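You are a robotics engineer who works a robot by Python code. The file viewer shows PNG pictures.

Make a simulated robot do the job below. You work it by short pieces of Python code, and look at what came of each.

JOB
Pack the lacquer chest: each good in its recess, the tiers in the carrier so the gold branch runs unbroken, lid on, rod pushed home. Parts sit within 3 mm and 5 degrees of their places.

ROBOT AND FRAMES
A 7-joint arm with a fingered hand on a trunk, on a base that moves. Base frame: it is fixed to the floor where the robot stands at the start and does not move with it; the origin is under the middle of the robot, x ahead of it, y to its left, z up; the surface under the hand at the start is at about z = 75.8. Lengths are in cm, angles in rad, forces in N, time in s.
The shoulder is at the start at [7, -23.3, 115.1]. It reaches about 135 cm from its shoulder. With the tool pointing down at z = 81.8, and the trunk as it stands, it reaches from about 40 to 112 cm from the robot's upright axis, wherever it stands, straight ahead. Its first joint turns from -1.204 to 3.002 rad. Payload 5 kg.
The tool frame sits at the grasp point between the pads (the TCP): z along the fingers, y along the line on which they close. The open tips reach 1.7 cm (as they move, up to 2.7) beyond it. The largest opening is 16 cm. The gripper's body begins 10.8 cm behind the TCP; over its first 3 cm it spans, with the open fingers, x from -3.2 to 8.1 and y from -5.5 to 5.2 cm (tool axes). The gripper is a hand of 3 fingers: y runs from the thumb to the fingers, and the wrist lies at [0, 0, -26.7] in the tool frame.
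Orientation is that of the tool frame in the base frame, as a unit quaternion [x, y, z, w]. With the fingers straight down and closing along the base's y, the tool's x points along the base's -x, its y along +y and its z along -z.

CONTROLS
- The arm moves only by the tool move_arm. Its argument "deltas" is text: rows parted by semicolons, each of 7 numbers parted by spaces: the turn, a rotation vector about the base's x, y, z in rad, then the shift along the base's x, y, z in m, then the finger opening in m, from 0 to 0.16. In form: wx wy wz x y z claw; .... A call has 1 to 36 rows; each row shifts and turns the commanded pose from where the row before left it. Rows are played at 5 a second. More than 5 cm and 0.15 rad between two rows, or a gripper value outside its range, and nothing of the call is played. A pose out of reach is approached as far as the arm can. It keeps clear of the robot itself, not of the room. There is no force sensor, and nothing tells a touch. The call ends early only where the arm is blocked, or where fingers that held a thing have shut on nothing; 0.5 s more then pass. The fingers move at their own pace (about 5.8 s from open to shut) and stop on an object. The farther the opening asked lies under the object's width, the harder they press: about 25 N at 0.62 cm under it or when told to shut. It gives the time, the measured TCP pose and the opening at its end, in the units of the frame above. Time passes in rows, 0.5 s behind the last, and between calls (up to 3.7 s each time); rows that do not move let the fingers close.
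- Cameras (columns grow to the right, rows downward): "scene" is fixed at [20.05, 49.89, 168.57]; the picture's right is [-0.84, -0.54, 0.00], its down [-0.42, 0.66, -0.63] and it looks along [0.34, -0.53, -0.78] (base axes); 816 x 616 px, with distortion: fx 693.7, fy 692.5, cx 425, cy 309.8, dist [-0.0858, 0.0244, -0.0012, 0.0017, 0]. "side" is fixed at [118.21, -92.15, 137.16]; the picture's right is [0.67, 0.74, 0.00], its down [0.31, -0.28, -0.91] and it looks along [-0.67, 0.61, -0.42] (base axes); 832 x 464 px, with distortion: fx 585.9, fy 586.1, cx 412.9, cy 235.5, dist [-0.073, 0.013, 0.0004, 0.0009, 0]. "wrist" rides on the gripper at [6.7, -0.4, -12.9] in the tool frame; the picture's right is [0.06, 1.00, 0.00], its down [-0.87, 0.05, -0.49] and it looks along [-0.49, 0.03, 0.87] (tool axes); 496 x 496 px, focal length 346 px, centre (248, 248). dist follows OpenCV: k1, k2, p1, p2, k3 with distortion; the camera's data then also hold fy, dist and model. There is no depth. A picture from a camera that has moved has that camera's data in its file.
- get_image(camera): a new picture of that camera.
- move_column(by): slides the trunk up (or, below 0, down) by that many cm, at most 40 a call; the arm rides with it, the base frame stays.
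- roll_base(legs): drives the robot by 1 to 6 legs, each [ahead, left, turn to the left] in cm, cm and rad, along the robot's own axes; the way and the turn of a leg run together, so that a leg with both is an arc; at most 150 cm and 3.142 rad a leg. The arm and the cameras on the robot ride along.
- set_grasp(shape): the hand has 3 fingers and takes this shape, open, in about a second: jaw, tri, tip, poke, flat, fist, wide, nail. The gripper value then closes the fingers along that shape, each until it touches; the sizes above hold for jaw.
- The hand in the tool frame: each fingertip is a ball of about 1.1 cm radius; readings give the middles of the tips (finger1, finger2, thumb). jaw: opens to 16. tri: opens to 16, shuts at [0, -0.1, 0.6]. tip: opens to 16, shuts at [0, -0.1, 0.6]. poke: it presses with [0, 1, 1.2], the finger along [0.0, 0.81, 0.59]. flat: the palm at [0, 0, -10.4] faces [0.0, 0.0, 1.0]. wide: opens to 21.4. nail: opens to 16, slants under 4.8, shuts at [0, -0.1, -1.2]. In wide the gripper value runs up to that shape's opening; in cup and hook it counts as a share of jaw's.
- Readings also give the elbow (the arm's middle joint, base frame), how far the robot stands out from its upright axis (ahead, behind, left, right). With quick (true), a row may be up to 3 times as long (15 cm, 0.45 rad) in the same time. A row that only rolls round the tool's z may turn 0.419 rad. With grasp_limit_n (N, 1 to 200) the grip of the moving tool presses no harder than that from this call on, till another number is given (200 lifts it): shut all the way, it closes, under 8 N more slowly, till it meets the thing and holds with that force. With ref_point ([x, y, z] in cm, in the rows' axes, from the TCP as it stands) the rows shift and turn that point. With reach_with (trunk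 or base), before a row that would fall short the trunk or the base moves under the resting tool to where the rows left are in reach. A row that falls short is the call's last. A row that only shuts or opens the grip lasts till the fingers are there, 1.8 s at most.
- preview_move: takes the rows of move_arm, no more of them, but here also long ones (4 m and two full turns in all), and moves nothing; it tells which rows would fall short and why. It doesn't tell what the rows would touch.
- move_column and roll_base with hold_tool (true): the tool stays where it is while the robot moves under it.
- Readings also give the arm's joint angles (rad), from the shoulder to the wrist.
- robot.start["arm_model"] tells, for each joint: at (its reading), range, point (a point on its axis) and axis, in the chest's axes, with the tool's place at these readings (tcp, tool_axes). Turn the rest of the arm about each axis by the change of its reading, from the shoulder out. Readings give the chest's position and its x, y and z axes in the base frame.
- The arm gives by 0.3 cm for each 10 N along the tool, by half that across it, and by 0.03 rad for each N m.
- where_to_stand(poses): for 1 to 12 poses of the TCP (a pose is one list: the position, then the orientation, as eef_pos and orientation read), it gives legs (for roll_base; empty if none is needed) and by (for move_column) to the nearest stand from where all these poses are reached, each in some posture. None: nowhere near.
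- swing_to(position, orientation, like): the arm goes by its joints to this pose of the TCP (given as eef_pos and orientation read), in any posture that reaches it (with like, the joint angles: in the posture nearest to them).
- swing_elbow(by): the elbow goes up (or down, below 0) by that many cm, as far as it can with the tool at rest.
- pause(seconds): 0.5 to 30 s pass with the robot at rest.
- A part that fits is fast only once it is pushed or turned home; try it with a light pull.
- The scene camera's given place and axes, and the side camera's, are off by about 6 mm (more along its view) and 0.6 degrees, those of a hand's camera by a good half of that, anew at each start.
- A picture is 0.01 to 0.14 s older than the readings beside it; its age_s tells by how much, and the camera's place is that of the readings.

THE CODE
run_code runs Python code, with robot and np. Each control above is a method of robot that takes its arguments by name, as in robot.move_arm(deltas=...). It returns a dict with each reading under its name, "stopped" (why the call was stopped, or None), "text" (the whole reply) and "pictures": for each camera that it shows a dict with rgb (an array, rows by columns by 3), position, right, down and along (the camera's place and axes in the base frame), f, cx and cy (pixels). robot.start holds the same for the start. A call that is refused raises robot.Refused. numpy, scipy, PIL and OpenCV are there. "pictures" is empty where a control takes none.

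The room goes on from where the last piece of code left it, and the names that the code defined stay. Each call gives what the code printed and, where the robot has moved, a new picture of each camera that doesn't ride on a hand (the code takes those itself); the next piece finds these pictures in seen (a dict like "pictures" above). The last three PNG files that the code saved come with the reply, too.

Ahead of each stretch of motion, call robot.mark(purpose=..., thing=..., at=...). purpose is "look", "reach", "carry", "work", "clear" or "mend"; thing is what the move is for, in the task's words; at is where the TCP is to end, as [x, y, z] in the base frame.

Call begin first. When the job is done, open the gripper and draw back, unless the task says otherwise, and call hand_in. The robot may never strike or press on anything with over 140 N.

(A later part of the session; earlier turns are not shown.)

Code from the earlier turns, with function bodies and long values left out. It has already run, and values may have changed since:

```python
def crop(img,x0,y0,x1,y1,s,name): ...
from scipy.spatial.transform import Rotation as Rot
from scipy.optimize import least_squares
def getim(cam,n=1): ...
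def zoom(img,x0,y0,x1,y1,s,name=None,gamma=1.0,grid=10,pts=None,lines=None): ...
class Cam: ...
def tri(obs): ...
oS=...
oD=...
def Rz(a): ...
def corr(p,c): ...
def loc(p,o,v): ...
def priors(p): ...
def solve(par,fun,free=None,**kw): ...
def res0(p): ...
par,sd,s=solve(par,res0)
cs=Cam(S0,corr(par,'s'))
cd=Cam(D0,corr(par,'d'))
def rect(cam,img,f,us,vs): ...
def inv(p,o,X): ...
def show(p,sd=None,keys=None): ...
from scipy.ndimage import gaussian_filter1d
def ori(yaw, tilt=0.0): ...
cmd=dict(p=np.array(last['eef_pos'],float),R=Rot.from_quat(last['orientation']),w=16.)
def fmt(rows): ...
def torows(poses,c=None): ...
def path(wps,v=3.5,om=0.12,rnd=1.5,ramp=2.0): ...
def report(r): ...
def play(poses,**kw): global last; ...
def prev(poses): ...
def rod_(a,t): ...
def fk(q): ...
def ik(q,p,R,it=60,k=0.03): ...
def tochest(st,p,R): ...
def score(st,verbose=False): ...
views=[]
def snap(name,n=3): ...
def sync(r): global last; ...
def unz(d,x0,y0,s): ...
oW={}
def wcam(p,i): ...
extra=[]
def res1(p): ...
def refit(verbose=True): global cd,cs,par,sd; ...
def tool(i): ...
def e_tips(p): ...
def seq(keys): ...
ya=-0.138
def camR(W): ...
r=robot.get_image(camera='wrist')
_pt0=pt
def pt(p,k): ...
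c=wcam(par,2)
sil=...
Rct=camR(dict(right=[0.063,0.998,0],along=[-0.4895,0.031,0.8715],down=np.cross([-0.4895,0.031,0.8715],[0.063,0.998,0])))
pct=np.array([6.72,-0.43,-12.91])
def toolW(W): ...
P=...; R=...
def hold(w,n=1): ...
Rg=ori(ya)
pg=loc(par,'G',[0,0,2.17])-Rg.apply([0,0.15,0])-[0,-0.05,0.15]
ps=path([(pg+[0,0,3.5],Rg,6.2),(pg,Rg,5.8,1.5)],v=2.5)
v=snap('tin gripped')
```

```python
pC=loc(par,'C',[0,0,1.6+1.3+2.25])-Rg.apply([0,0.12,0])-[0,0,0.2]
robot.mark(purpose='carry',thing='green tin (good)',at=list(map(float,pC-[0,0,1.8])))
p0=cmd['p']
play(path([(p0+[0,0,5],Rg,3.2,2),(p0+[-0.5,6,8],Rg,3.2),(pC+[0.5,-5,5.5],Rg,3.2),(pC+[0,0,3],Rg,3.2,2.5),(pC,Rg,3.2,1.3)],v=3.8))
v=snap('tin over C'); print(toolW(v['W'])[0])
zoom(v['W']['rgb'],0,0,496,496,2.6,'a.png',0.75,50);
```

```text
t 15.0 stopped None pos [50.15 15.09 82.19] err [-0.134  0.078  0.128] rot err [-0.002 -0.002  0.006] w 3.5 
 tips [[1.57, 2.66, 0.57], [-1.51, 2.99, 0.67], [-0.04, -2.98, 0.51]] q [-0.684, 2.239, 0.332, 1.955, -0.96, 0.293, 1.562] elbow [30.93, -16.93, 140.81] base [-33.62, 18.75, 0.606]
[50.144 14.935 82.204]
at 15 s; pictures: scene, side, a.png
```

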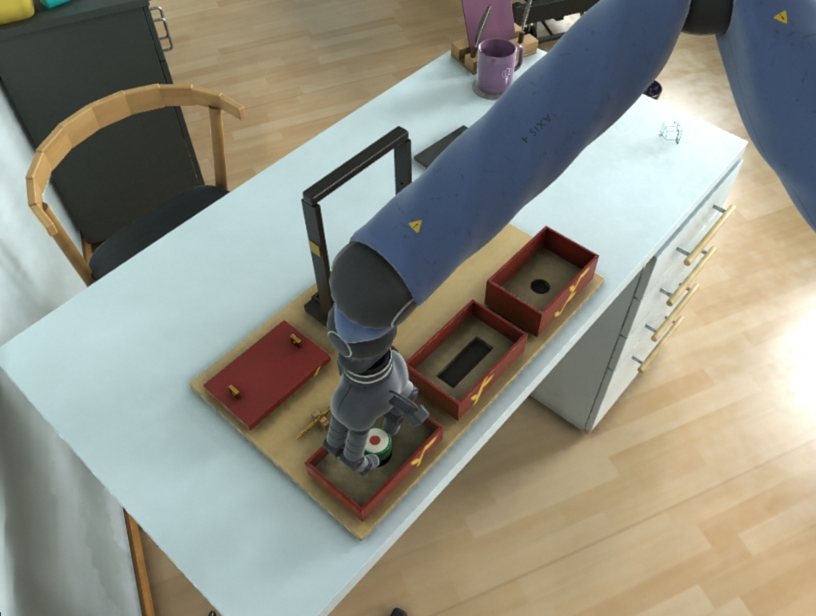

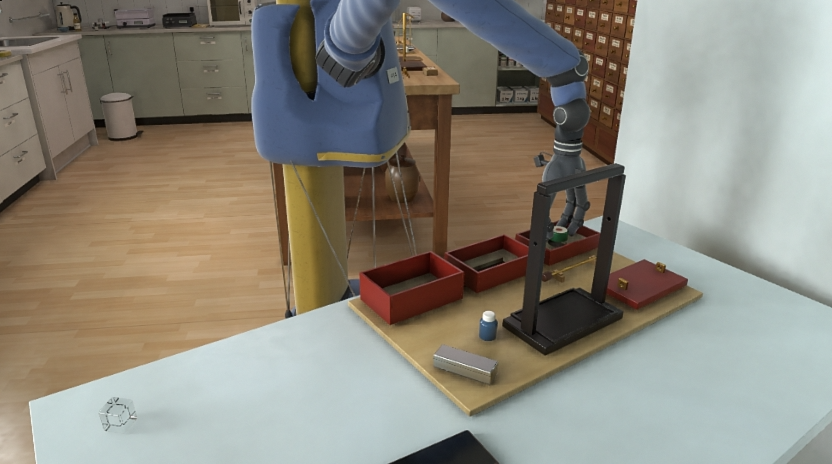

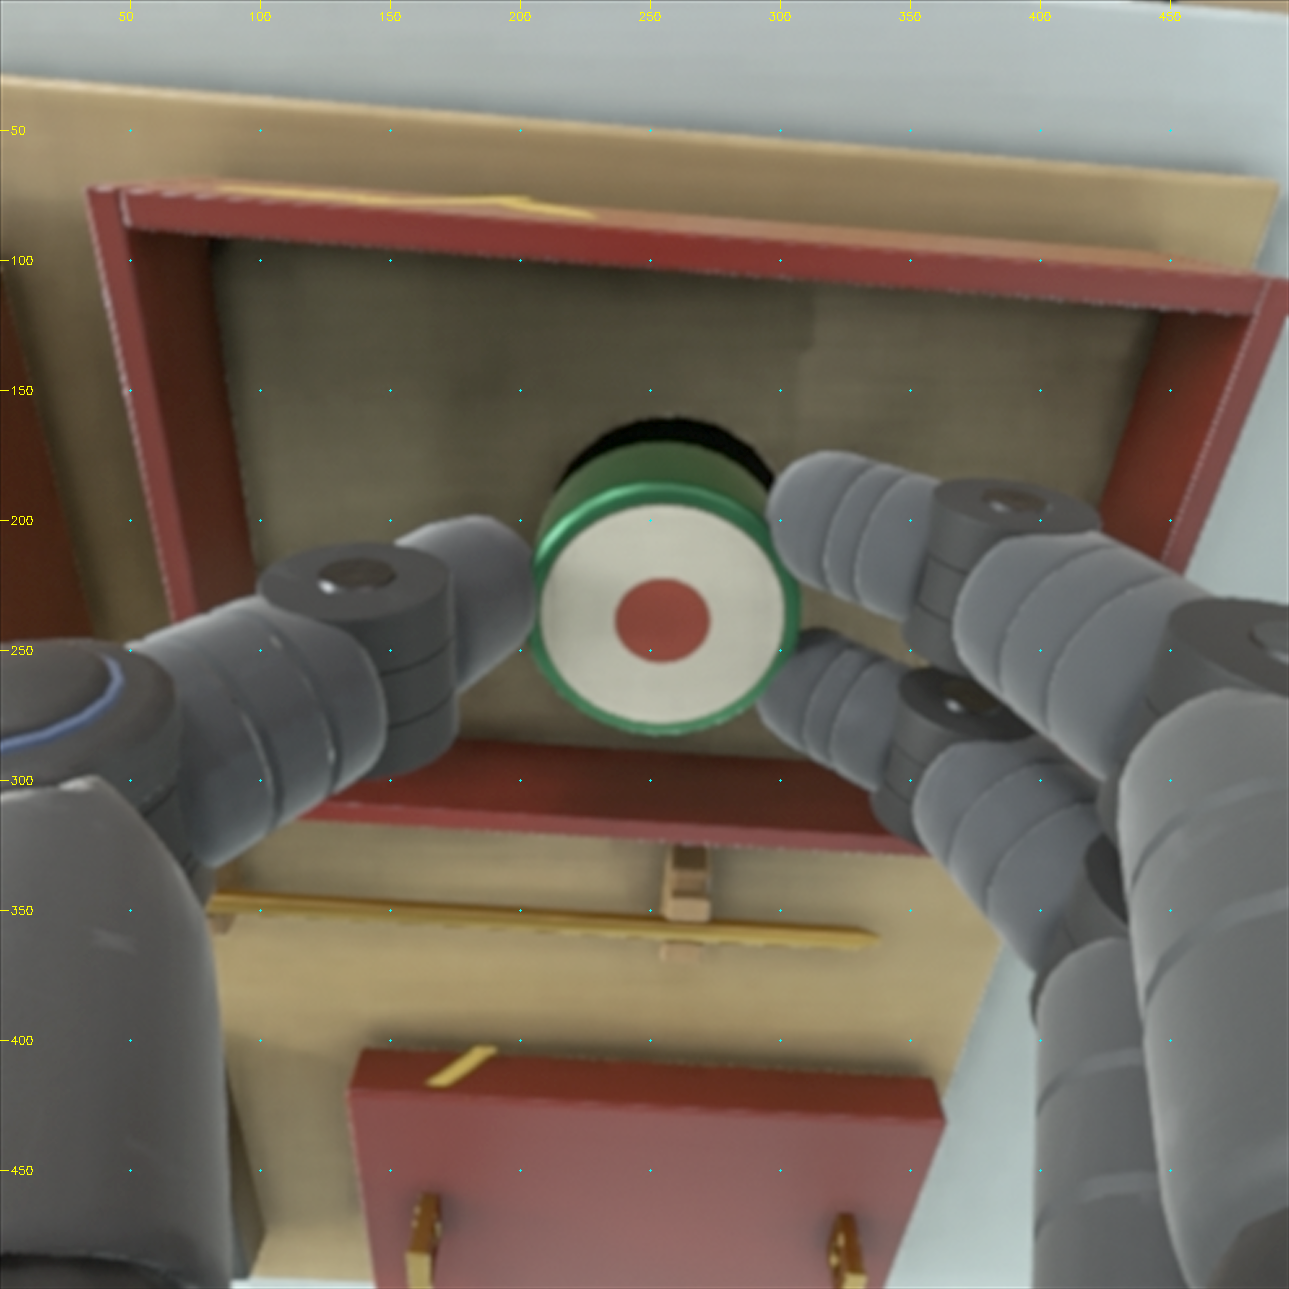

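```python
from scipy.ndimage import map_coordinates
def U(X,Y,s=2.6,x0=0,y0=0): return np.array([(X+.5)/s-.5+x0,(Y+.5)/s-.5+y0])
def edgepts(img,pts,nrm,rng=2.5,wid=1.5):
    im=img.astype(float); out=[]; ts=np.arange(-rng-1,rng+1.01,0.1)
    for p,n in zip(pts,nrm):
        n=n/np.linalg.norm(n); t=np.array([-n[1],n[0]]); prof=0
        for o in np.linspace(-wid,wid,5):
            q=p+o*t+ts[:,None]*n
            prof=prof+np.stack([map_coordinates(im[...,c],[q[:,1],q[:,0]],order=1,mode='nearest') for c in range(3)],-1)/5
        g=np.linalg.norm(gaussian_filter1d(prof,5,axis=0,order=1,mode='nearest'),axis=1)[10:-10]; j=g.argmax()
        if 0<j<len(g)-1: out.append(p+ts[10+j]*n)
    return np.array(out).reshape(-1,2)
def segpts(img,a,b,n=12,rng=2.0):
    a=np.array(a,float);b=np.array(b,float); d=b-a
    return edgepts(img,[a+d*t for t in np.linspace(0,1,n)],[np.array([-d[1],d[0]])]*n,rng,wid=3)
def segfit(img,a,b,rng=2.0):
    a=np.array(a,float);b=np.array(b,float); E=segpts(img,a,b,20,rng); d=(b-a)/np.linalg.norm(b-a); n=np.array([-d[1],d[0]])
    if len(E)<6: print('weak edge',a,b); return np.array([a,b])
    t=(E-a)@d; e=(E-a)@n
    s=least_squares(lambda x:x[0]+x[1]*t-e,[np.median(e),0],loss='cauchy',f_scale=.2).x
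    return np.array([a+n*s[0],b+n*(s[0]+s[1]*np.linalg.norm(b-a))])
def circpts(img,cam,C,r,a0,a1,n=24,rng=4):
    an=np.linspace(a0,a1,n); f=lambda a,r:cam.proj(C+r*np.stack([np.cos(a),np.sin(a),0*a],-1))
    t=f(an+.01,r)-f(an-.01,r)
    return edgepts(img,f(an,r),np.stack([-t[:,1],t[:,0]],-1),rng,1)
def circfit(cam,E,z,r=None):
    X=np.array([cam.atz(u,z) for u in E])[:,:2]
    s=least_squares(lambda x:np.linalg.norm(X-x[:2],axis=1)-(r or x[2]),list(np.linalg.lstsq(np.c_[2*X,np.ones(len(X))],(X**2).sum(1),rcond=None)[0][:2])+[2],loss='soft_l1',f_scale=.02)
    return s.x,round(float(np.std(s.fun)),3)
_pt1=pt
def pt(p,k):
    o,sx,sy,l=k
    if o in('Ai','Bi','Ci'): return loc(p,o[0],[sx*(p['W']/2-p['wall']),sy*(p['Ln']/2-p['wall']),p['foot']+p['h'+o[0]] if l=='t' else p['ins']])
    return _pt1(p,k)
par['wall']=0.5
oW[3]=unz({('A',1,-1,'t'):(33,54),('M',1,-1,'t'):(338,1157),('H',1,-1,'t'):(325,935),('H',-1,-1,'t'):(479,880),('H',-1,1,'t'):(686,1172),('H',1,1,'t'):(559,1208),('H',-1,-1,'b'):(496,801),('H',1,-1,'b'):(363,848)},0,0,2.6)
oW[4]=unz({('C',-1,-1,'t'):(86,185),('Ci',-1,-1,'t'):(130,226),('Ci',-1,1,'t'):(1254,316),('M',-1,1,'t'):(1279,181),('L',-1,-1,'t'):(348,1090),('L',-1,1,'t'):(947,1122),('L',-1,-1,'b'):(361,1050),('L',-1,1,'b'):(932,1080)},0,0,2.6)
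oL=[]
def addline(i,o,side,l,a,b,rng=2.0):
    ks={'+x':((1,-1),(1,1)),'-x':((-1,-1),(-1,1)),'+y':((-1,1),(1,1)),'-y':((-1,-1),(1,-1))}[side]
    oL.append((i,(o,*ks[0],l),(o,*ks[1],l),segfit(views[i]['W']['rgb'],U(*a),U(*b),rng)))
def linedist(c,A,B,E):
    n=c.R.T@np.cross(A-c.pos,B-c.pos); n=n/np.hypot(n[0],n[1])
    return (E[:,0]-c.cx)*n[0]+(E[:,1]-c.cy)*n[1]+c.fx*n[2]
def e_lines(p):
    r=[]; C={i:wcam(p,i) for i in set(o[0] for o in oL)}
    for i,a,b,E in oL: r+=list(linedist(C[i],pt(p,a),pt(p,b),E)/0.4)
    return r
extra.append(e_lines)
addline(4,'C','+x','t',(330,819),(915,855)); addline(4,'C','-y','t',(95,230),(172,612)); addline(4,'C','+y','t',(1283,327),(1190,570))
addline(4,'Ci','+x','b',(470,740),(815,763)); addline(4,'Ci','-y','b',(212,260),(256,570)); addline(4,'Ci','+y','b',(1155,330),(1103,490))
addline(4,'L','-y','t',(351,1110),(375,1280)); addline(4,'L','+y','t',(940,1140),(888,1280))
addline(2,'A','+x','t',(380,166),(1270,239)); addline(2,'Ai','+x','t',(460,139),(1160,193)); addline(2,'A','-y','t',(347,20),(358,150));addline(2,'Ai','+y','b',(1232,20),(1181,185));
addline(3,'A','+x','t',(200,68),(1270,157)); addline(3,'Ai','+x','t',(500,21),(1270,85))
addline(1,'B','+x','t',(635,68),(850,334)); addline(1,'C','+x','t',(915,418),(1065,598)); addline(1,'C','-x','t',(1105,256),(1235,460)); addline(1,'B','-x','t',(950,15),(1045,165))
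addline(1,'L','+x','t',(635,674),(770,798)); addline(1,'L','+y','t',(790,800),(900,723)); addline(1,'T','+x','t',(175,585),(550,872)); addline(1,'T','+y','t',(570,877),(598,855))
del oW[1][('T',-1,-1,'t')],oW[1][('L',-1,-1,'t')],oW[1][('C',1,-1,'t')]
refit()
print([(o[0],o[1],np.round(linedist(wcam(par,o[0]),pt(par,o[1]),pt(par,o[2]),o[3]),1)) for o in oL])
c=wcam(par,4); c3=wcam(par,3); img=views[4]['W']['rgb']
dz=c.pos[2]-c3.pos[2]; print('lift',dz)
G=c.atz(U(662,620),par['zm']+par['Gh']+dz); print(G)
E1=circpts(img,c,G,1.9,0,6.28,30,3); print('label',circfit(c,E1,G[2]))
E2=circpts(img,c,G-[0,0,2.0],2.15,ya+np.pi-1,ya+np.pi+1,20,3); print('bottom',circfit(c,E2,G[2]-2.0),circfit(c,E2,G[2]-2.0,2.13))
C=pt(par,('rC',0,0,'t')); E3=circpts(img,c,C,2.3,ya+np.pi-.9,ya+np.pi+.9,20,4); print('recess',C,circfit(c,E3,C[2]),circfit(c,E3,C[2],2.3))
zoom(img,190,140,320,300,7,'a.png',0.7,pts=np.vstack([E1,E2,E3]));
```

```text
rms 0.8963254428193206
zm=77.066(0.080), tm=1.283(0.089), W=10.865(0.018), Ln=16.838(0.026), foot=0.456(0.037), hA=5.956(0.044), hB=4.514(0.045), hC=3.516(0.034), hL=1.306(0.031), Ax=44.764(0.063), Ay=-25.633(0.063), Aa=-0.139(0.002), Bx=47.581(0.061), By=-5.326(0.067), Ba=-0.140(0.002), Cx=50.176(0.067), Cy=15.232(0.076), Ca=-0.140(0.002), Lx=72.509(0.069), Ly=13.028(0.081), La=-0.140(0.002), Mx=59.409(0.064), My=-7.016(0.068), Ma=-0.137(0.001), MW=37.711(0.067), ML=61.739(0.081), Kx=69.340(0.059), Ky=-9.859(0.062), Ka=-0.138(0.002), KW=10.795(0.044), KL=20.577(0.047), Kh=1.462(0.041), TW=1.906(0.040), TL=19.305(0.047), Th=28.812(0.048), Gx=56.549(0.071), Gy=-30.148(0.065), Gh=2.203(0.066), Fx=62.756(0.077), Fy=-23.691(0.076), Fh=4.629(0.074), s0=0.497(0.116), s1=-0.248(0.140), s2=-0.297(0.143), s3=-0.011(0.001), s4=-0.004(0.001), s5=-0.008(0.001), d0=-0.041(0.136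), d1=0.314(0.105), d2=0.044(0.125), d3=-0.000(0.001), d4=0.001(0.001), d5=-0.005(0.001), w0=0.035(0.070), w1=0.004(0.065), w2=0.550(0.077), w3=0.008(0.001), w4=-0.005(0.001), w5=-0.004(0.001), Hx=66.803(0.068), Hy=-33.740(0.059), Ha=-1.217(0.003), HW=3.313(0.022), HL=9.943(0.031), Hh=2.440(0.029), rW=3.534(0.049), rL=10.144(0.054), ins=1.621(0.040), wall=0.499(0.006)
1 [ 0.026  0.03  -0.049 -0.352  0.47   0.036] [(('B', -1, 1, 't'), array([ 1. , -0.4])), (('T', 1, -1, 't'), array([0.1, 1.1]))]
2 [ 0.026 -0.042 -0.003 -0.233 -0.368 -1.032] [(('H', -1, 1, 't'), array([0.9, 0.6])), (('H', 1, 1, 't'), array([-1., -0.])), (('H', -1, -1, 'b'), array([ 0.2, -1.2]))]
3 [ 0.009 -0.01   0.025 -0.053  0.051 -0.344] [(('M', 1, -1, 't'), array([0. , 1.1])), (('H', -1, -1, 't'), array([-0.9,  0.8])), (('H', -1, -1, 'b'), array([ 0.2, -1.1]))]
4 [-0.07   0.02   0.034  2.01  -0.967  0.57 ] [(('C', -1, -1, 't'), array([-1.4, -0.1])), (('Ci', -1, -1, 't'), array([-1. ,  0.8]))]
[(4, ('C', 1, -1, 't'), array([-0.2, -0.3])), (4, ('C', -1, -1, 't'), array([0.9, 0.7])), (4, ('C', -1, 1, 't'), array([-0.1,  0. ])), (4, ('Ci', 1, -1, 'b'), array([0.2, 0.2])), (4, ('Ci', -1, -1, 'b'), array([-0.3,  0.4])), (4, ('Ci', -1, 1, 'b'), array([0.5, 0.1])), (4, ('L', -1, -1, 't'), array([-0.6, -0.2])), (4, ('L', -1, 1, 't'), array([-0.1,  0. ])), (2, ('A', 1, -1, 't'), array([0.5, 0.6])), (2, ('Ai', 1, -1, 't'), array([-0.5, -0.3])), (2, ('A', -1, -1, 't'), array([0.2, 0.2])), (2, ('Ai', -1, 1, 'b'), array([-0.1, -0.1])), (3, ('A', 1, -1, 't'), array([ 0., -0.])), (3, ('Ai', 1, -1, 't'), array([ 0.1, -0. ])), (1, ('B', 1, -1, 't'), array([0.2, 0.2])), (1, ('C', 1, -1, 't'), array([0.7, 0.6])), (1, ('C', -1, -1, 't'), array([ 0.3, -0. ])), (1, ('B', -1, -1, 't'), array([-0.1, -0.1])), (1, ('L', 1, -1, 't'),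 array([-0. , -0.1])), (1, ('L', -1, 1, 't'), array([0., 0.])), (1, ('T', 1, -1, 't'), array([0.3, 0.2])), (1, ('T', -1, 1, 't'), array([-0.1, -0.1]))]
lift 2.747061952115928
[50.224 15.089 82.016]
label (array([50.238, 15.084,  1.921]), 0.006)
bottom (array([50.132, 15.081,  2.19 ]), 0.043) (array([50.064, 15.081,  2.   ]), 0.039)
recess [50.176 15.232 78.687] (array([50.173, 15.224,  2.283]), 0.009) (array([50.193, 15.222,  2.   ]), 0.009)
at 15 s; pictures: a.png
```

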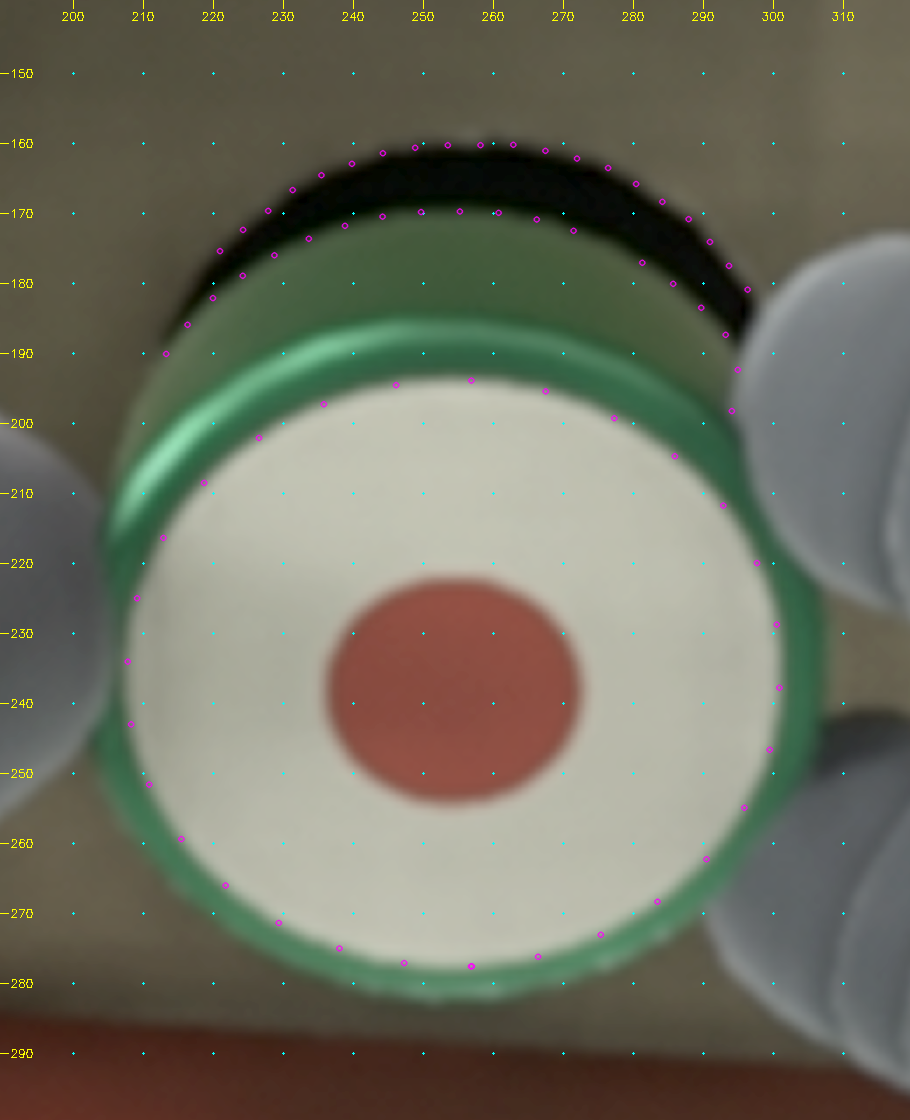

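```python
p0=cmd['p']
play(path([(p0+[0,0.145,-0.5],Rg,3.2,0.4),(p0+[0,0.145,-1.7],Rg,3.2,0.4)],rnd=1.0))
v=snap('tin in C'); print(toolW(v['W'])[0])
zoom(v['W']['rgb'],0,0,496,496,2.6,'a.png',0.75,50);
```

```text
t 16.5 stopped None pos [50.14 15.1  80.71] err [-0.144 -0.057  0.348] rot err [-0.    -0.002  0.006] w 3.51 
 tips [[1.57, 2.66, 0.57], [-1.48, 2.85, 0.6], [-0.04, -2.98, 0.51]] q [-0.712, 2.238, 0.333, 1.95, -0.942, 0.274, 1.564] elbow [31.63, -16.83, 139.75] base [-33.62, 18.75, 0.606]
[50.238 15.051 80.572]
at 17 s; pictures: scene, side, a.png
```

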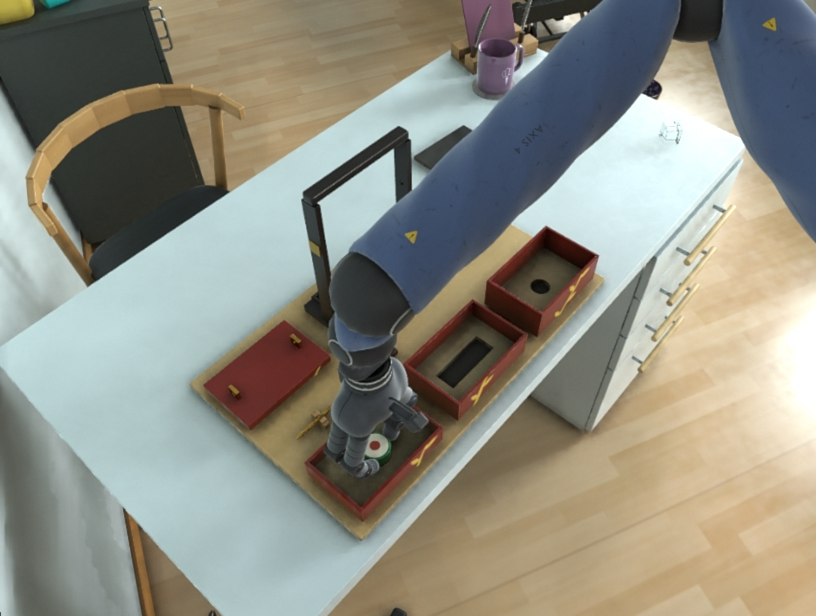

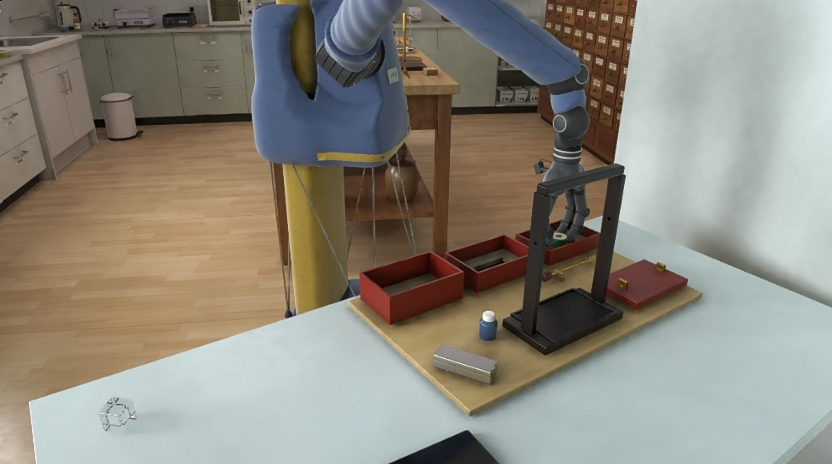

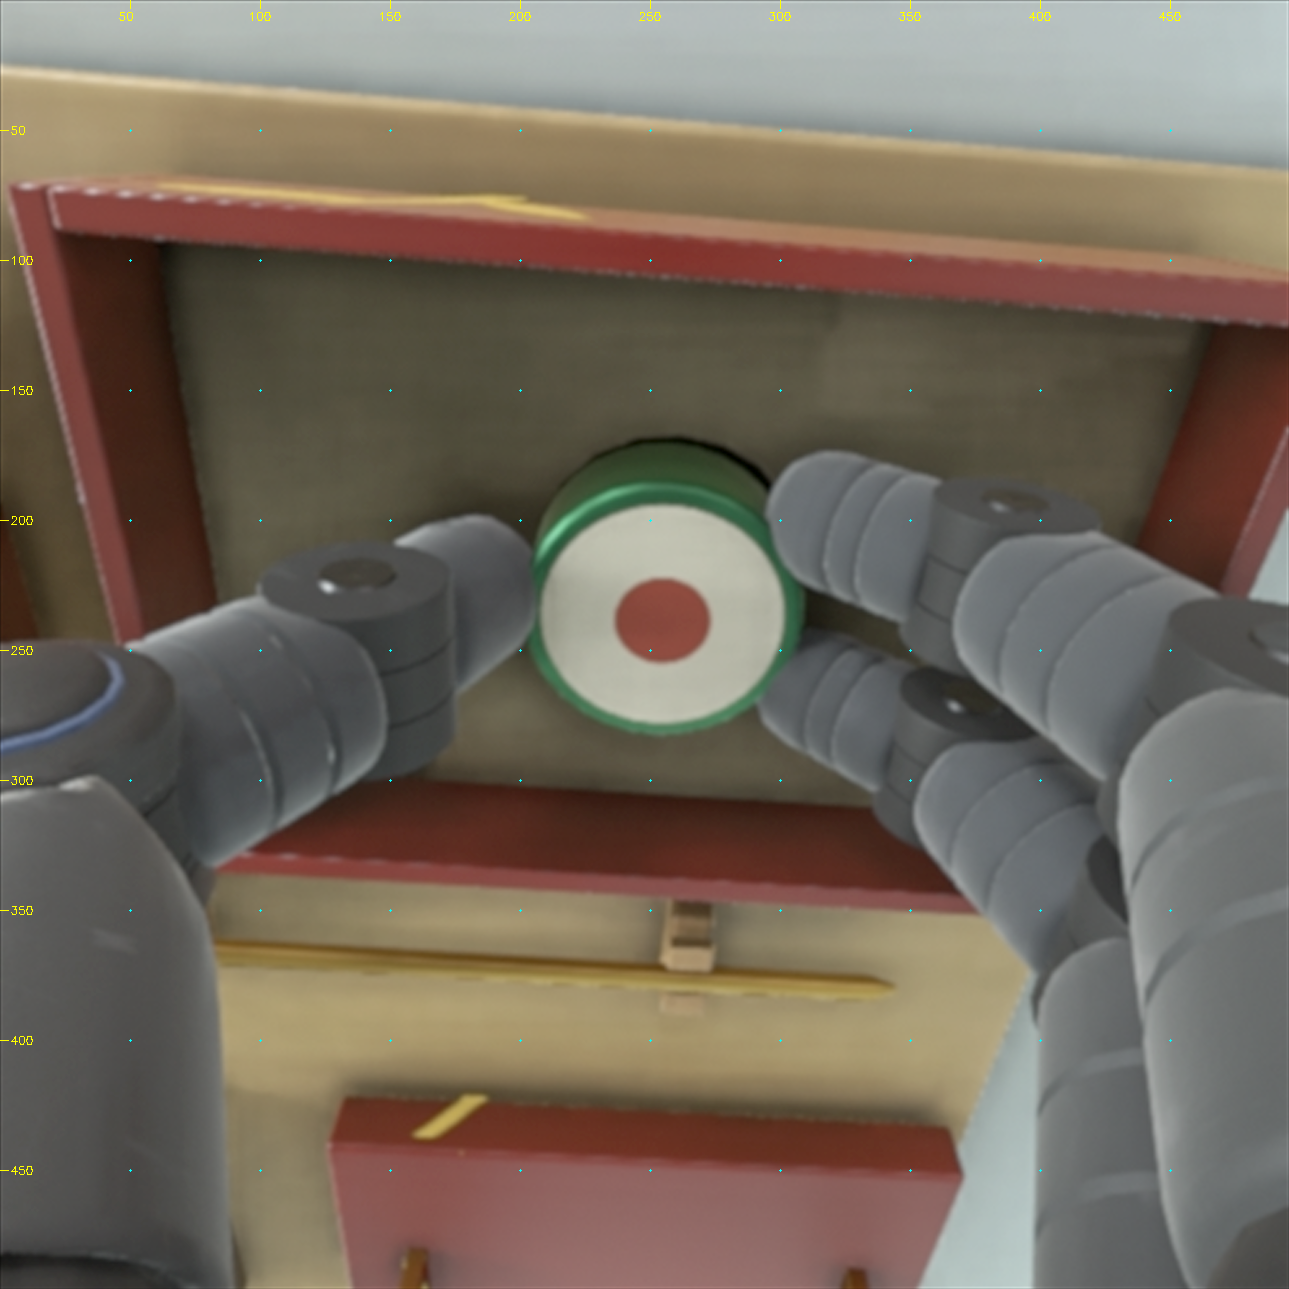

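```python
oW[5]=unz({('C',-1,-1,'t'):(9,183),('Ci',-1,-1,'t'):(59,229),('L',-1,-1,'t'):(328,1146),('L',-1,1,'t'):(965,1177),('L',-1,-1,'b'):(343,1097),('L',-1,1,'b'):(948,1129)},0,0,2.6)
addline(5,'C','+x','t',(230,869),(970,913)); addline(5,'C','-y','t',(20,230),(114,635)); addline(5,'C','+y','t',(1285,517),(1255,590))
addline(5,'Ci','+x','b',(430,780),(860,808)); addline(5,'Ci','-y','b',(163,260),(217,600)); addline(5,'Ci','+y','b',(1207,340),(1140,540))
refit()
print(wcam(par,5).pos-wcam(par,4).pos)
def ctool(p=None):
    return Cam(dict(position=pct,right=Rct[:,0],down=Rct[:,1],along=Rct[:,2],f=345.7,cx=248,cy=248),corr(p or par,'w'))
ct=ctool()
for nm,u,x in [('th dist 3.5',(357,580),1.15),('th dist 7',(241,580),1.15),('th dist 16',(5,558),1.15),('f dist 3.5',(1016,506),2.6),('f dist 7',(1141,521),2.6),('f2 dist 3.5',(967,705),-.4),('th mid 3.5',(15,695),1.6),('f mid 3.5',(1292,648),2.7),('th dist edge',(258,585),1.15),('th dist edge',(448,578),1.15),('f edge',(933,492),2.6),('f edge',(1100,521),2.6)]:
    print(nm,ct.atplane(U(*u),[x,0,0],[1,0,0]))
for i,L_ in [(0,[((81,172.5),-1.6),((70,216),-1.15),((108,110),-1.3),((231,143.5),-2.7),((247.5,176.5),-2.6),((188,98),-2.7)]),(3,[((411,312.5),-1.6),((421,324.5),-1.15),((472.5,294.5),-2.7),((465.3,315),-2.6)])]:
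    P,R=tool(i)
    for u,x in L_: print(i,R.inv().apply(cd.atplane(u,P+R.apply([x,0,0]),R.apply([1,0,0]))-P))
```

```text
rms 0.9222256491755868
zm=77.045(0.079), tm=1.278(0.089), W=10.871(0.017), Ln=16.850(0.024), foot=0.451(0.036), hA=5.972(0.043), hB=4.523(0.044), hC=3.522(0.029), hL=1.330(0.024), Ax=44.763(0.064), Ay=-25.624(0.064), Aa=-0.140(0.001), Bx=47.579(0.061), By=-5.298(0.068), Ba=-0.140(0.002), Cx=50.176(0.065), Cy=15.280(0.074), Ca=-0.141(0.002), Lx=72.531(0.067), Ly=13.072(0.077), La=-0.141(0.002), Mx=59.414(0.064), My=-6.985(0.067), Ma=-0.138(0.001), MW=37.743(0.065), ML=61.788(0.077), Kx=69.356(0.059), Ky=-9.842(0.062), Ka=-0.139(0.002), KW=10.802(0.043), KL=20.591(0.046), Kh=1.466(0.041), TW=1.909(0.040), TL=19.314(0.047), Th=28.837(0.047), Gx=56.553(0.072), Gy=-30.142(0.066), Gh=2.206(0.066), Fx=62.764(0.078), Fy=-23.678(0.076), Fh=4.634(0.074), s0=0.501(0.112), s1=-0.229(0.139), s2=-0.396(0.136), s3=-0.011(0.001), s4=-0.004(0.001), s5=-0.008(0.001), d0=-0.052(0.129), d1=0.317(0.105), d2=-0.006(0.122), d3=-0.000(0.001), d4=0.001(0.001), d5=-0.005(0.001), w0=0.018(0.071), w1=0.011(0.065), w2=0.553(0.077), w3=0.008(0.001), w4=-0.004(0.001), w5=-0.004(0.001), Hx=66.812(0.068), Hy=-33.735(0.059), Ha=-1.217(0.003), HW=3.314(0.022), HL=9.949(0.031), Hh=2.442(0.029), rW=3.537(0.049), rL=10.153(0.053), ins=1.624(0.039), wall=0.499(0.006)
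1 [ 0.038  0.046 -0.058 -0.966  0.47  -0.008] [(('B', -1, 1, 't'), array([ 0.9, -0.4])), (('T', 1, -1, 't'), array([0.2, 1.2]))]
2 [ 0.038 -0.045  0.    -0.503 -0.291 -1.136] [(('H', -1, 1, 't'), array([0.9, 0.6])), (('H', -1, -1, 'b'), array([ 0.2, -1.2]))]
3 [ 0.026 -0.014  0.027 -0.181  0.183 -0.347] [(('M', 1, -1, 't'), array([-0. ,  1.2])), (('H', -1, -1, 't'), array([-0.9,  0.8])), (('H', -1, -1, 'b'), array([ 0.2, -1.1]))]
4 [-0.02  -0.001  0.033  1.137 -0.594  0.711] [(('C', -1, -1, 't'), array([-1.3, -0.2])), (('Ci', -1, -1, 't'), array([-0.9,  0.8]))]
5 [-0.114  0.015  0.002  1.889 -0.512  0.049] [(('C', -1, -1, 't'), array([-1.8, -0.3])), (('Ci', -1, -1, 't'), array([-0.7,  0.9]))]
[ 0.073  0.036 -1.605]
th dist 3.5 [ 1.15  -3.96  -1.526]
th dist 7 [ 1.15  -5.412 -1.736]
th dist 16 [ 1.15  -8.6   -1.503]
f dist 3.5 [ 2.6    4.741 -1.061]
f dist 7 [ 2.6    6.293 -1.343]
f2 dist 3.5 [-0.4    4.733 -1.287]
th mid 3.5 [ 1.6   -6.01  -5.347]
f mid 3.5 [ 2.7    5.948 -4.971]
th dist edge [ 1.15  -5.147 -1.852]
th dist edge [ 1.15  -2.794 -1.293]
f edge [ 2.6    3.728 -0.697]
f edge [ 2.6    5.704 -1.444]
0 [-1.6   -6.962 -5.717]
0 [-1.15  -8.619 -1.84 ]
0 [ -1.3    -3.572 -10.728]
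0 [-2.7    7.098 -5.856]
0 [-2.6    8.537 -1.982]
0 [ -2.7     3.346 -10.993]
3 [-1.6   -6.447 -5.405]
3 [-1.15  -4.057 -1.919]
3 [-2.7    5.86  -5.304]
3 [-2.6    4.524 -1.512]
at 17 s; pictures: none, as the robot has not moved
```

```python
from scipy.optimize import fsolve
def finger(y,z=0.6):
    L=np.array([6.26,4.11,2.64])
    def ch(x):
        a=np.array([x[0],x[0]-x[1],x[0]-1.65*x[1]]); return np.array([3.4,-10.9])+np.vstack([[0,0],np.cumsum(L[:,None]*np.c_[np.sin(a),np.cos(a)],0)])
    return ch(least_squares(lambda x:ch(x)[-1]-[y,z],[.5,.6],bounds=([-1,0],[2,2])).x)
def thumb(w):
    ws=[0,3.5,7,10,16,21.4]; f=lambda v:np.interp(w,ws,v)
    return np.array([[-3.55,-10.75],[f([-5.2,-6.2,-7.1,-7.1,-7,-8.1]),f([-5,-5.4,-5.8,-5.8,-5.7,-6.7])],[f([-2.6,-4,-5.45,-7.0,-8.6,-10.6]),f([-1.6,-1.75,-1.85,-1.7,-1.8,-3.3])],[-w/2-1.2,f([.5,.5,.5,.5,.5,-1.2])]])
_hc={}
def handsph(w):
    w=round(w,1)
    if w in _hc: return _hc[w]
    S=[]
    for x,ch,rs in [(1.5,finger(w/2+1.03),[1.25,1.2,1.08,1.05]),(-1.5,finger(w/2+1.03),[1.25,1.2,1.08,1.05]),(0,thumb(w),[1.4,1.5,1.22,1.15])]:
        for i in range(3):
            for t in np.linspace(0,1,8): S.append([x,*(ch[i]*(1-t)+ch[i+1]*t),rs[i]*(1-t)+rs[i+1]*t])
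    for y in np.linspace(-2.9,2.7,7):
        for z in(-12.8,-14,-15): S.append([0,y,z,2.6])
    for z in np.linspace(-12,-14.6,4): S.append([-2.7,0,z,.85])
    for z in np.linspace(-17.5,-21,4): S.append([0,0,z,3.1])
    for z in np.linspace(-23.5,-31,6): S.append([0,0,z,4.2])
    S+=[[7.2,-.4,-13.8,1.8],[0,0,-36,7]]
    _hc[w]=np.array(S); return _hc[w]
def boxes(p,tiers='ABC'):
    B={}
    def add(n,o,c,h): B[n]=(loc(p,o,c),p.get(o+'a',0),np.array(h))
    add('mat','M',[0,0,-.5],[19,31,.5]); add('Kbase','K',[0,0,.75],[5.4,10.3,.75]); add('bar','K',[0,0,28.15],[.95,9.66,.7])
    for s in(-1,1): add(f'post{s}','K',[0,s*9.15,14],[1.4,.52,13.5])
    for o in tiers:
        h=(p['foot']+p['h'+o])/2
        for s in(-1,1): add(f'{o}x{s}',o,[s*5.18,0,h],[.25,8.42,h]); add(f'{o}y{s}',o,[0,s*8.17,h],[5.43,.25,h])
    return B
def clear(poses,B,top=6):
    best={}
    for i,(q,Q,w) in enumerate(poses):
        S=handsph(w); X=q+Q.apply(S[:,:3])
        for n,(c,a,h) in B.items():
            d=np.abs((X-c)@Rz(a))-h; d=np.linalg.norm(np.maximum(d,0),axis=1)+np.minimum(d.max(1),0)-S[:,3]; j=d.argmin()
            if n not in best or d[j]<best[n][0]: best[n]=(round(float(d[j]),2),i,np.round(S[j,:3],1).tolist())
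    print(len(poses),'rows',sorted(best.items(),key=lambda x:x[1][0])[:top])
off=np.array([-0.08,0.05,0.2])   # reached minus commanded
Rb=ori(0.82); pb=loc(par,'F',[0,0,2.2+.6])-Rb.apply([0,.15,0])-off
p0=cmd['p']; sv=dict(cmd); cmd['w']=4.8
ps=[(p0,Rg,4.8)]+path([(p0+[0,0,6],Rg,4.8,2.2),([51,5,88.5],ori(0),4.8),([54.5,-21,88.5],ori(.7),4.8),(pb+[0,0,5],Rb,4.8,2.5)],v=3.8); cmd.update(sv)
clear(ps,boxes(par)); clear([(pb,Rb,4.5)],boxes(par))
print(finger(5.95))
```

```text
20 rows [('mat', (1.67, 0, [1.5, 3.4, 0.6])), ('Cy1', (1.83, 0, [-1.5, 5.2, -1.4])), ('Cy-1', (2.16, 0, [0.0, -4.8, -2.3])), ('Cx1', (2.25, 0, [-1.5, 4.7, -0.8])), ('bar', (2.34, 19, [0.0, 0.0, -23.5])), ('post-1', (2.36, 19, [-2.7, 0.0, -12.0]))]
1 rows [('Kbase', (0.59, 0, [-1.5, 3.3, 0.6])), ('mat', (0.95, 0, [1.5, 3.3, 0.6])), ('post-1', (1.69, 0, [0.0, 0.0, -23.5])), ('bar', (1.94, 0, [0.0, 0.0, -25.0])), ('Ax1', (5.38, 0, [1.5, 6.2, -5.3])), ('Ay1', (5.5, 0, [1.5, 6.2, -5.3]))]
[[  3.4   -10.9  ]
 [  7.156  -5.892]
 [  7.088  -1.782]
 [  5.95    0.6  ]]
at 17 s; pictures: none, as the robot has not moved
```

```python
robot.mark(purpose='clear',thing='green tin (good)',at=list(map(float,p0)))
play(ps[:1])
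robot.mark(purpose='reach',thing='blue bottle (good)',at=list(map(float,pb)))
play(ps[1:])
v=snap('over bottle'); print(toolW(v['W'])[0])
zoom(v['W']['rgb'],0,0,496,496,2.6,'a.png',0.75,50);
zoom(v['S']['rgb'],295,380,455,545,6,'b.png',0.7);
```

```text
t 17.7 stopped None pos [50.14 15.11 80.71] err [-0.144 -0.047  0.348] rot err [-0.    -0.002  0.006] w 4.69 
 tips [[1.55, 3.43, 0.68], [-1.5, 3.4, 0.64], [0.0, -3.66, 0.52]] q [-0.712, 2.238, 0.333, 1.95, -0.942, 0.274, 1.564] elbow [31.63, -16.83, 139.75] base [-33.62, 18.75, 0.606]
t 22.0 stopped None pos [ 62.75 -23.84  84.71] err [-0.204 -0.01   0.065] rot err [ 0.002 -0.004 -0.001] w 4.72 
 tips [[1.55, 3.43, 0.68], [-1.5, 3.4, 0.64], [0.0, -3.66, 0.52]] q [-0.26, 2.059, -0.307, 1.508, -0.991, 0.499, -0.126] elbow [22.15, -31.42, 138.65] base [-33.62, 18.74, 0.606]
[ 62.932 -23.817  84.85 ]
at 22 s; pictures: scene, side, a.png, b.png
```

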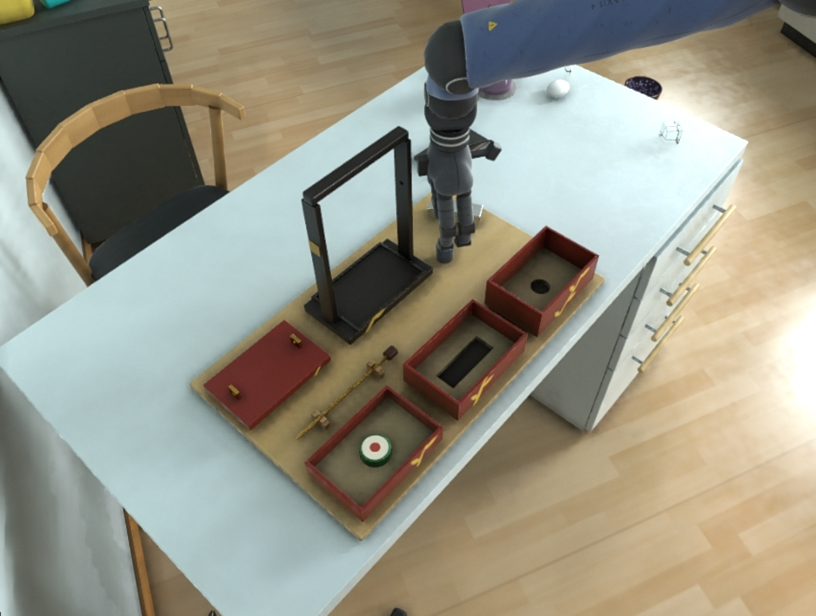

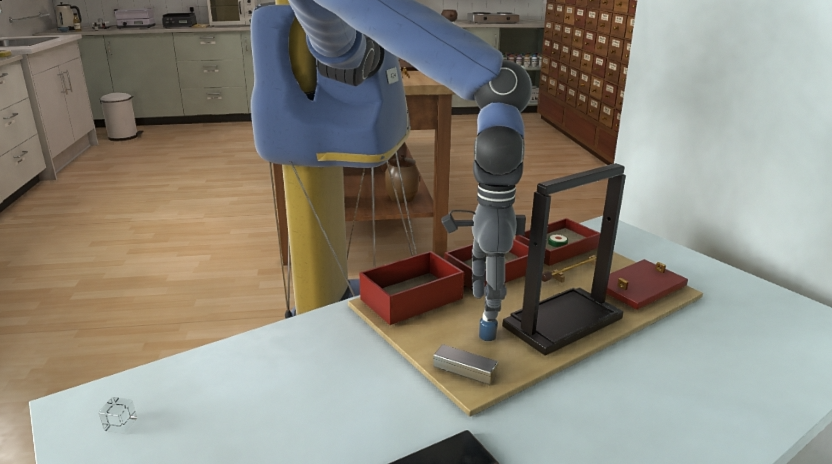

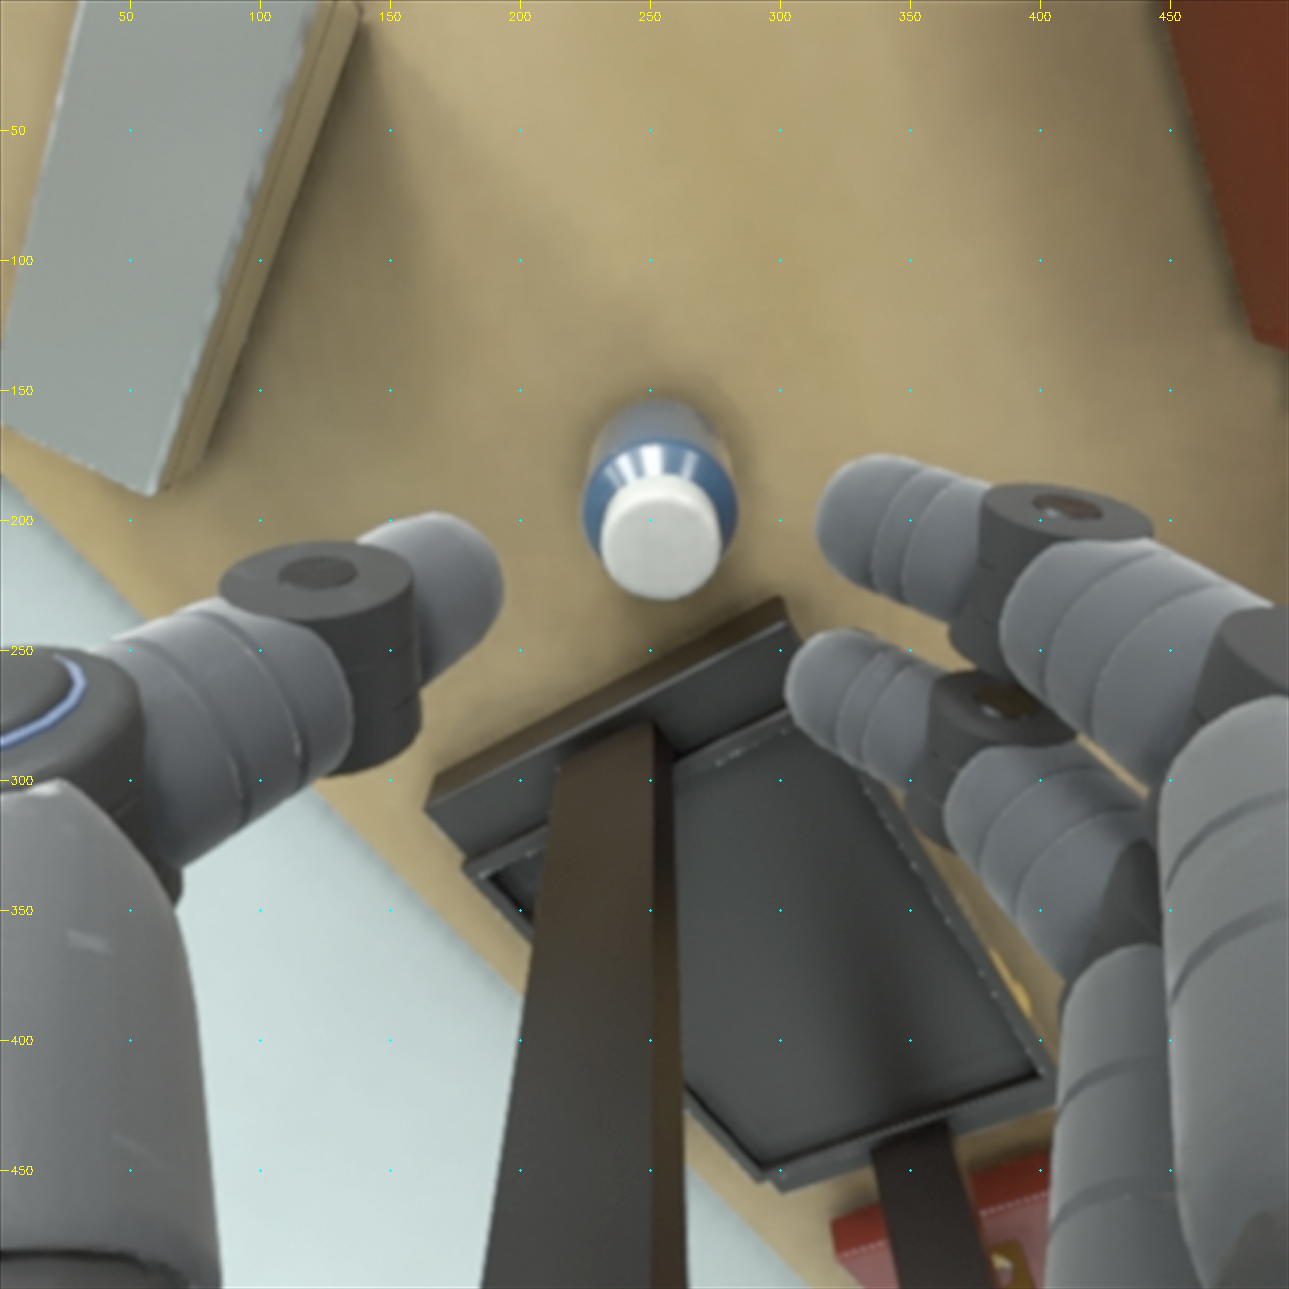

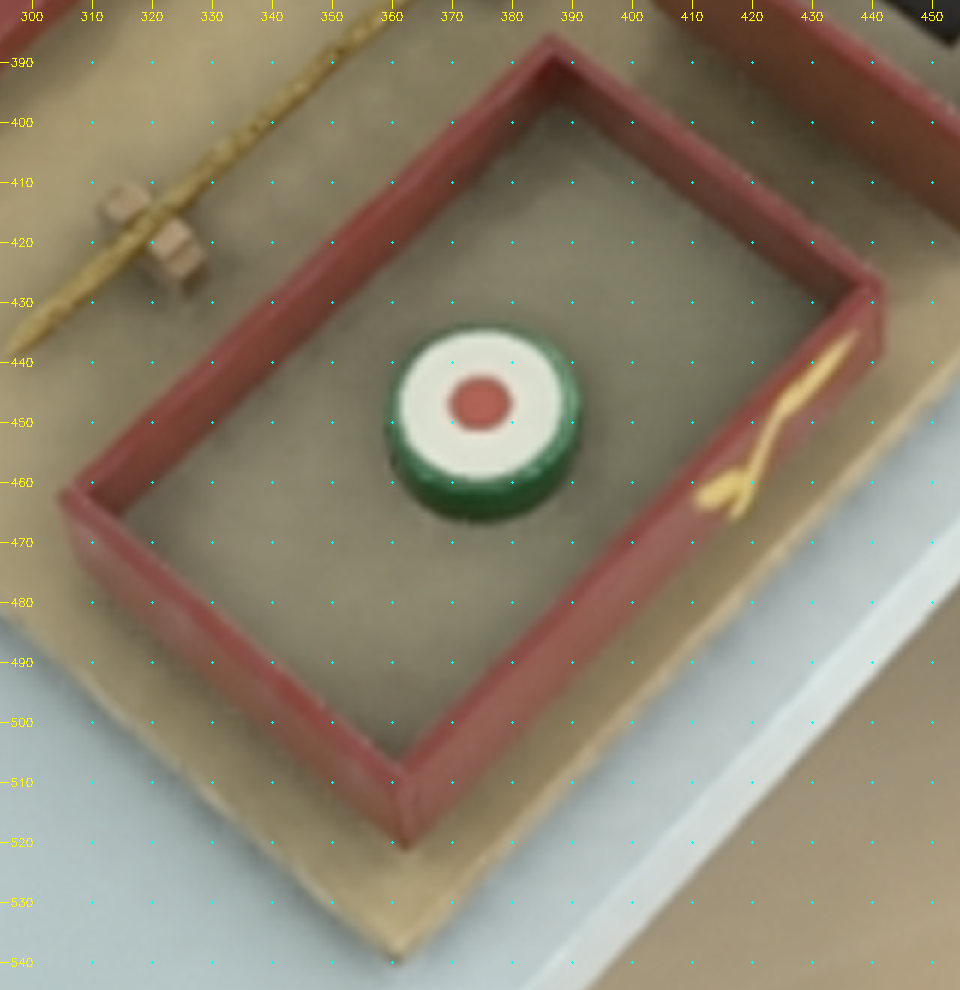

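```python
_pt2=pt
def pt(p,k):
    o,sx,sy,l=k
    if o in('Pi','Po'): return loc(p,'K',[sx*p['PW']/2,sy*p[o],27 if l=='t' else p['Kh']])
    if o=='Kr': return loc(p,'K',[sx*p['KW']/2,sy*p['Ln']/2,p['Kr']])
    return _pt2(p,k)
par.update(PW=2.8,Pi=8.65,Po=9.65,Kr=2.0)
def addv(i,o,sx,sy,a,b,rng=2.0): oL.append((i,(o,sx,sy,'b'),(o,sx,sy,'t'),segfit(views[i]['W']['rgb'],U(*a),U(*b),rng)))
oW[6]=unz({('K',-1,-1,'t'):(785,621),('K',-1,-1,'b'):(780,595),('K',1,-1,'t'):(423,808),('K',1,-1,'b'):(435,777),('K',1,1,'t'):(782,1194),('Kr',1,-1,'t'):(461,869),('Kr',1,1,'t'):(759,1185),
('H',-1,1,'t'):(155,497),('L',-1,-1,'t'):(838,1260),('L',-1,-1,'b'):(831,1221),('A',1,1,'b'):(1255,340),('F',0,0,'t'):(661,548)},0,0,2.6)
addv(6,'Po',1,-1,(522,1010),(482,1280)); addv(6,'Pi',-1,-1,(686,1178),(688,1283)); addv(6,'Pi',-1,-1,(676,800),(684,1070)); addv(6,'Po',-1,-1,(652,740),(651,1280)); addv(6,'Pi',1,1,(877,1175),(896,1280)); addv(6,'Po',-1,1,(958,1145),(992,1280))
addline(6,'H','+x','t',(78,10),(5,320)); addline(6,'H','+y','t',(10,431),(140,492)); addline(6,'A','+x','b',(1166,20),(1250,320)); addline(6,'K','+x','t',(690,1119),(752,1177))
oL[-1]=(6,('Kr',1,-1,'t'),('Kr',1,1,'t'),oL[-1][3])
refit()
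print([(o[1],np.round(linedist(wcam(par,o[0]),pt(par,o[1]),pt(par,o[2]),o[3]),1)) for o in oL if o[0]==6])
def toolfit(i):
    c=wcam(par,i); ct=ctool(); R=Rot.from_matrix(c.R@ct.R.T); return c.pos-R.apply(ct.pos),R
for i in oW:
    P,R=toolfit(i); print(i,P-views[i]['cmd']['p'],P-tool(i)[0],(R*views[i]['cmd']['R'].inv()).as_rotvec()*1000)
P,R=toolfit(6); print('bottle in tool',R.inv().apply(loc(par,'F',[0,0,2.2])-P))
print('tin',inv(par,'C',cs.atz((374.7,446.9),par['zm']+3.0)))
zoom(v['D']['rgb'],510,205,610,275,10,'b.png',0.7);
```

```text
rms 14.446066015779278
zm=77.012(0.079), tm=1.266(0.088), W=10.858(0.016), Ln=16.848(0.023), foot=0.438(0.034), hA=5.984(0.043), hB=4.539(0.044), hC=3.549(0.028), hL=1.327(0.023), Ax=44.779(0.054), Ay=-25.655(0.055), Aa=-0.139(0.001), Bx=47.590(0.053), By=-5.310(0.059), Ba=-0.140(0.002), Cx=50.194(0.055), Cy=15.250(0.063), Ca=-0.140(0.002), Lx=72.581(0.059), Ly=13.067(0.064), La=-0.137(0.002), Mx=59.419(0.055), My=-6.998(0.057), Ma=-0.137(0.001), MW=37.721(0.065), ML=61.761(0.075), Kx=69.312(0.050), Ky=-9.816(0.051), Ka=-0.139(0.002), KW=10.763(0.030), KL=20.602(0.038), Kh=1.435(0.035), TW=1.922(0.041), TL=19.278(0.046), Th=28.867(0.046), Gx=56.562(0.063), Gy=-30.154(0.058), Gh=2.206(0.066), Fx=62.795(0.057), Fy=-23.666(0.054), Fh=4.664(0.062), s0=0.483(0.112), s1=-0.299(0.136), s2=-0.331(0.126), s3=-0.012(0.001), s4=-0.004(0.001), s5=-0.008(0.001), d0=-0.080(0.127), d1=0.251(0.106), d2=-0.006(0.118), d3=-0.001(0.001), d4=0.002(0.001), d5=-0.005(0.001), w0=0.016(0.061), w1=0.027(0.056), w2=0.604(0.073), w3=0.010(0.001), w4=-0.005(0.001), w5=-0.006(0.001), Hx=66.811(0.059), Hy=-33.740(0.049), Ha=-1.214(0.002), HW=3.337(0.020), HL=9.925(0.027), Hh=2.444(0.027), rW=3.535(0.049), rL=10.147(0.054), ins=1.637(0.038), wall=0.499(0.006), PW=2.733(0.024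), Pi=8.754(0.041), Po=9.720(0.036), Kr=1.995(0.047)
1 [ 0.077  0.035 -0.049 -2.102  0.47   1.261] [(('L', -1, 1, 't'), array([-0.3,  1. ])), (('H', -1, 1, 't'), array([-0.5, -0.9]))]
2 [ 0.047 -0.029 -0.015 -0.443 -0.238 -0.956] [(('H', -1, 1, 't'), array([1. , 0.5])), (('H', 1, 1, 't'), array([-1.1,  0. ])), (('H', -1, -1, 'b'), array([ 0.3, -1.3]))]
3 [ 0.028 -0.017  0.01  -0.529 -0.115 -0.147] [(('M', 1, -1, 't'), array([-0. ,  1.1])), (('H', -1, -1, 't'), array([-0.8,  0.7])), (('H', -1, -1, 'b'), array([ 0.4, -1.2]))]
4 [-0.027  0.01   0.017  0.468 -0.63   0.975] [(('C', -1, -1, 't'), array([-1.3, -0.2])), (('Ci', -1, -1, 't'), array([-0.9,  0.8]))]
5 [-0.123  0.024 -0.015  1.141 -0.617  0.563] [(('C', -1, -1, 't'), array([-1.8, -0.3])), (('Ci', -1, -1, 't'), array([-0.8,  1. ]))]
6 [-0.027 -0.021  0.072  3.537  0.305 -4.358] [(('K', 1, 1, 't'), array([-0.9,  0.4])), (('H', -1, 1, 't'), array([-1.2,  0.6])), (('L', -1, -1, 't'), array([107.1, -31.9])), (('L', -1, -1, 'b'), array([103.4, -31.2]))]
[(('Po', 1, -1, 'b'), array([0.4, 0.3])), (('Pi', -1, -1, 'b'), array([-0.1, -0. ])), (('Pi', -1, -1, 'b'), array([-0.1, -0.1])), (('Po', -1, -1, 'b'), array([-0.4, -0.2])), (('Pi', 1, 1, 'b'), array([-0.9, -1. ])), (('Po', -1, 1, 'b'), array([1.6, 1.1])), (('H', 1, -1, 't'), array([0. , 0.5])), (('H', -1, 1, 't'), array([-0.1, -0.2])), (('A', 1, -1, 'b'), array([0.1, 0.2])), (('Kr', 1, -1, 't'), array([-0. , -0.3]))]
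1 [ 0.157 -0.061  0.027] [ 0.157 -0.061  0.027] [ 2.759 -4.039 -0.559]
2 [ 0.009 -0.159  0.206] [ 0.009 -0.119  0.016] [-0.829 -3.94   4.608]
3 [-0.157 -0.112  0.315] [ 0.075 -0.193  0.127] [-1.235 -1.967  4.811]
4 [-0.13  -0.113  0.13 ] [ 0.003 -0.192  0.001] [-0.599 -1.561  4.825]
5 [-0.055 -0.237  0.228] [ 0.089 -0.18  -0.12 ] [-1.668 -1.959  4.88 ]
6 [-0.019 -0.023  0.109] [ 0.185 -0.013  0.044] [ 1.468 -4.116 -1.509]
bottle in tool [-0.02   0.241  5.541]
tin [ 0.125 -0.073  3.   ]
at 22 s; pictures: b.png
```

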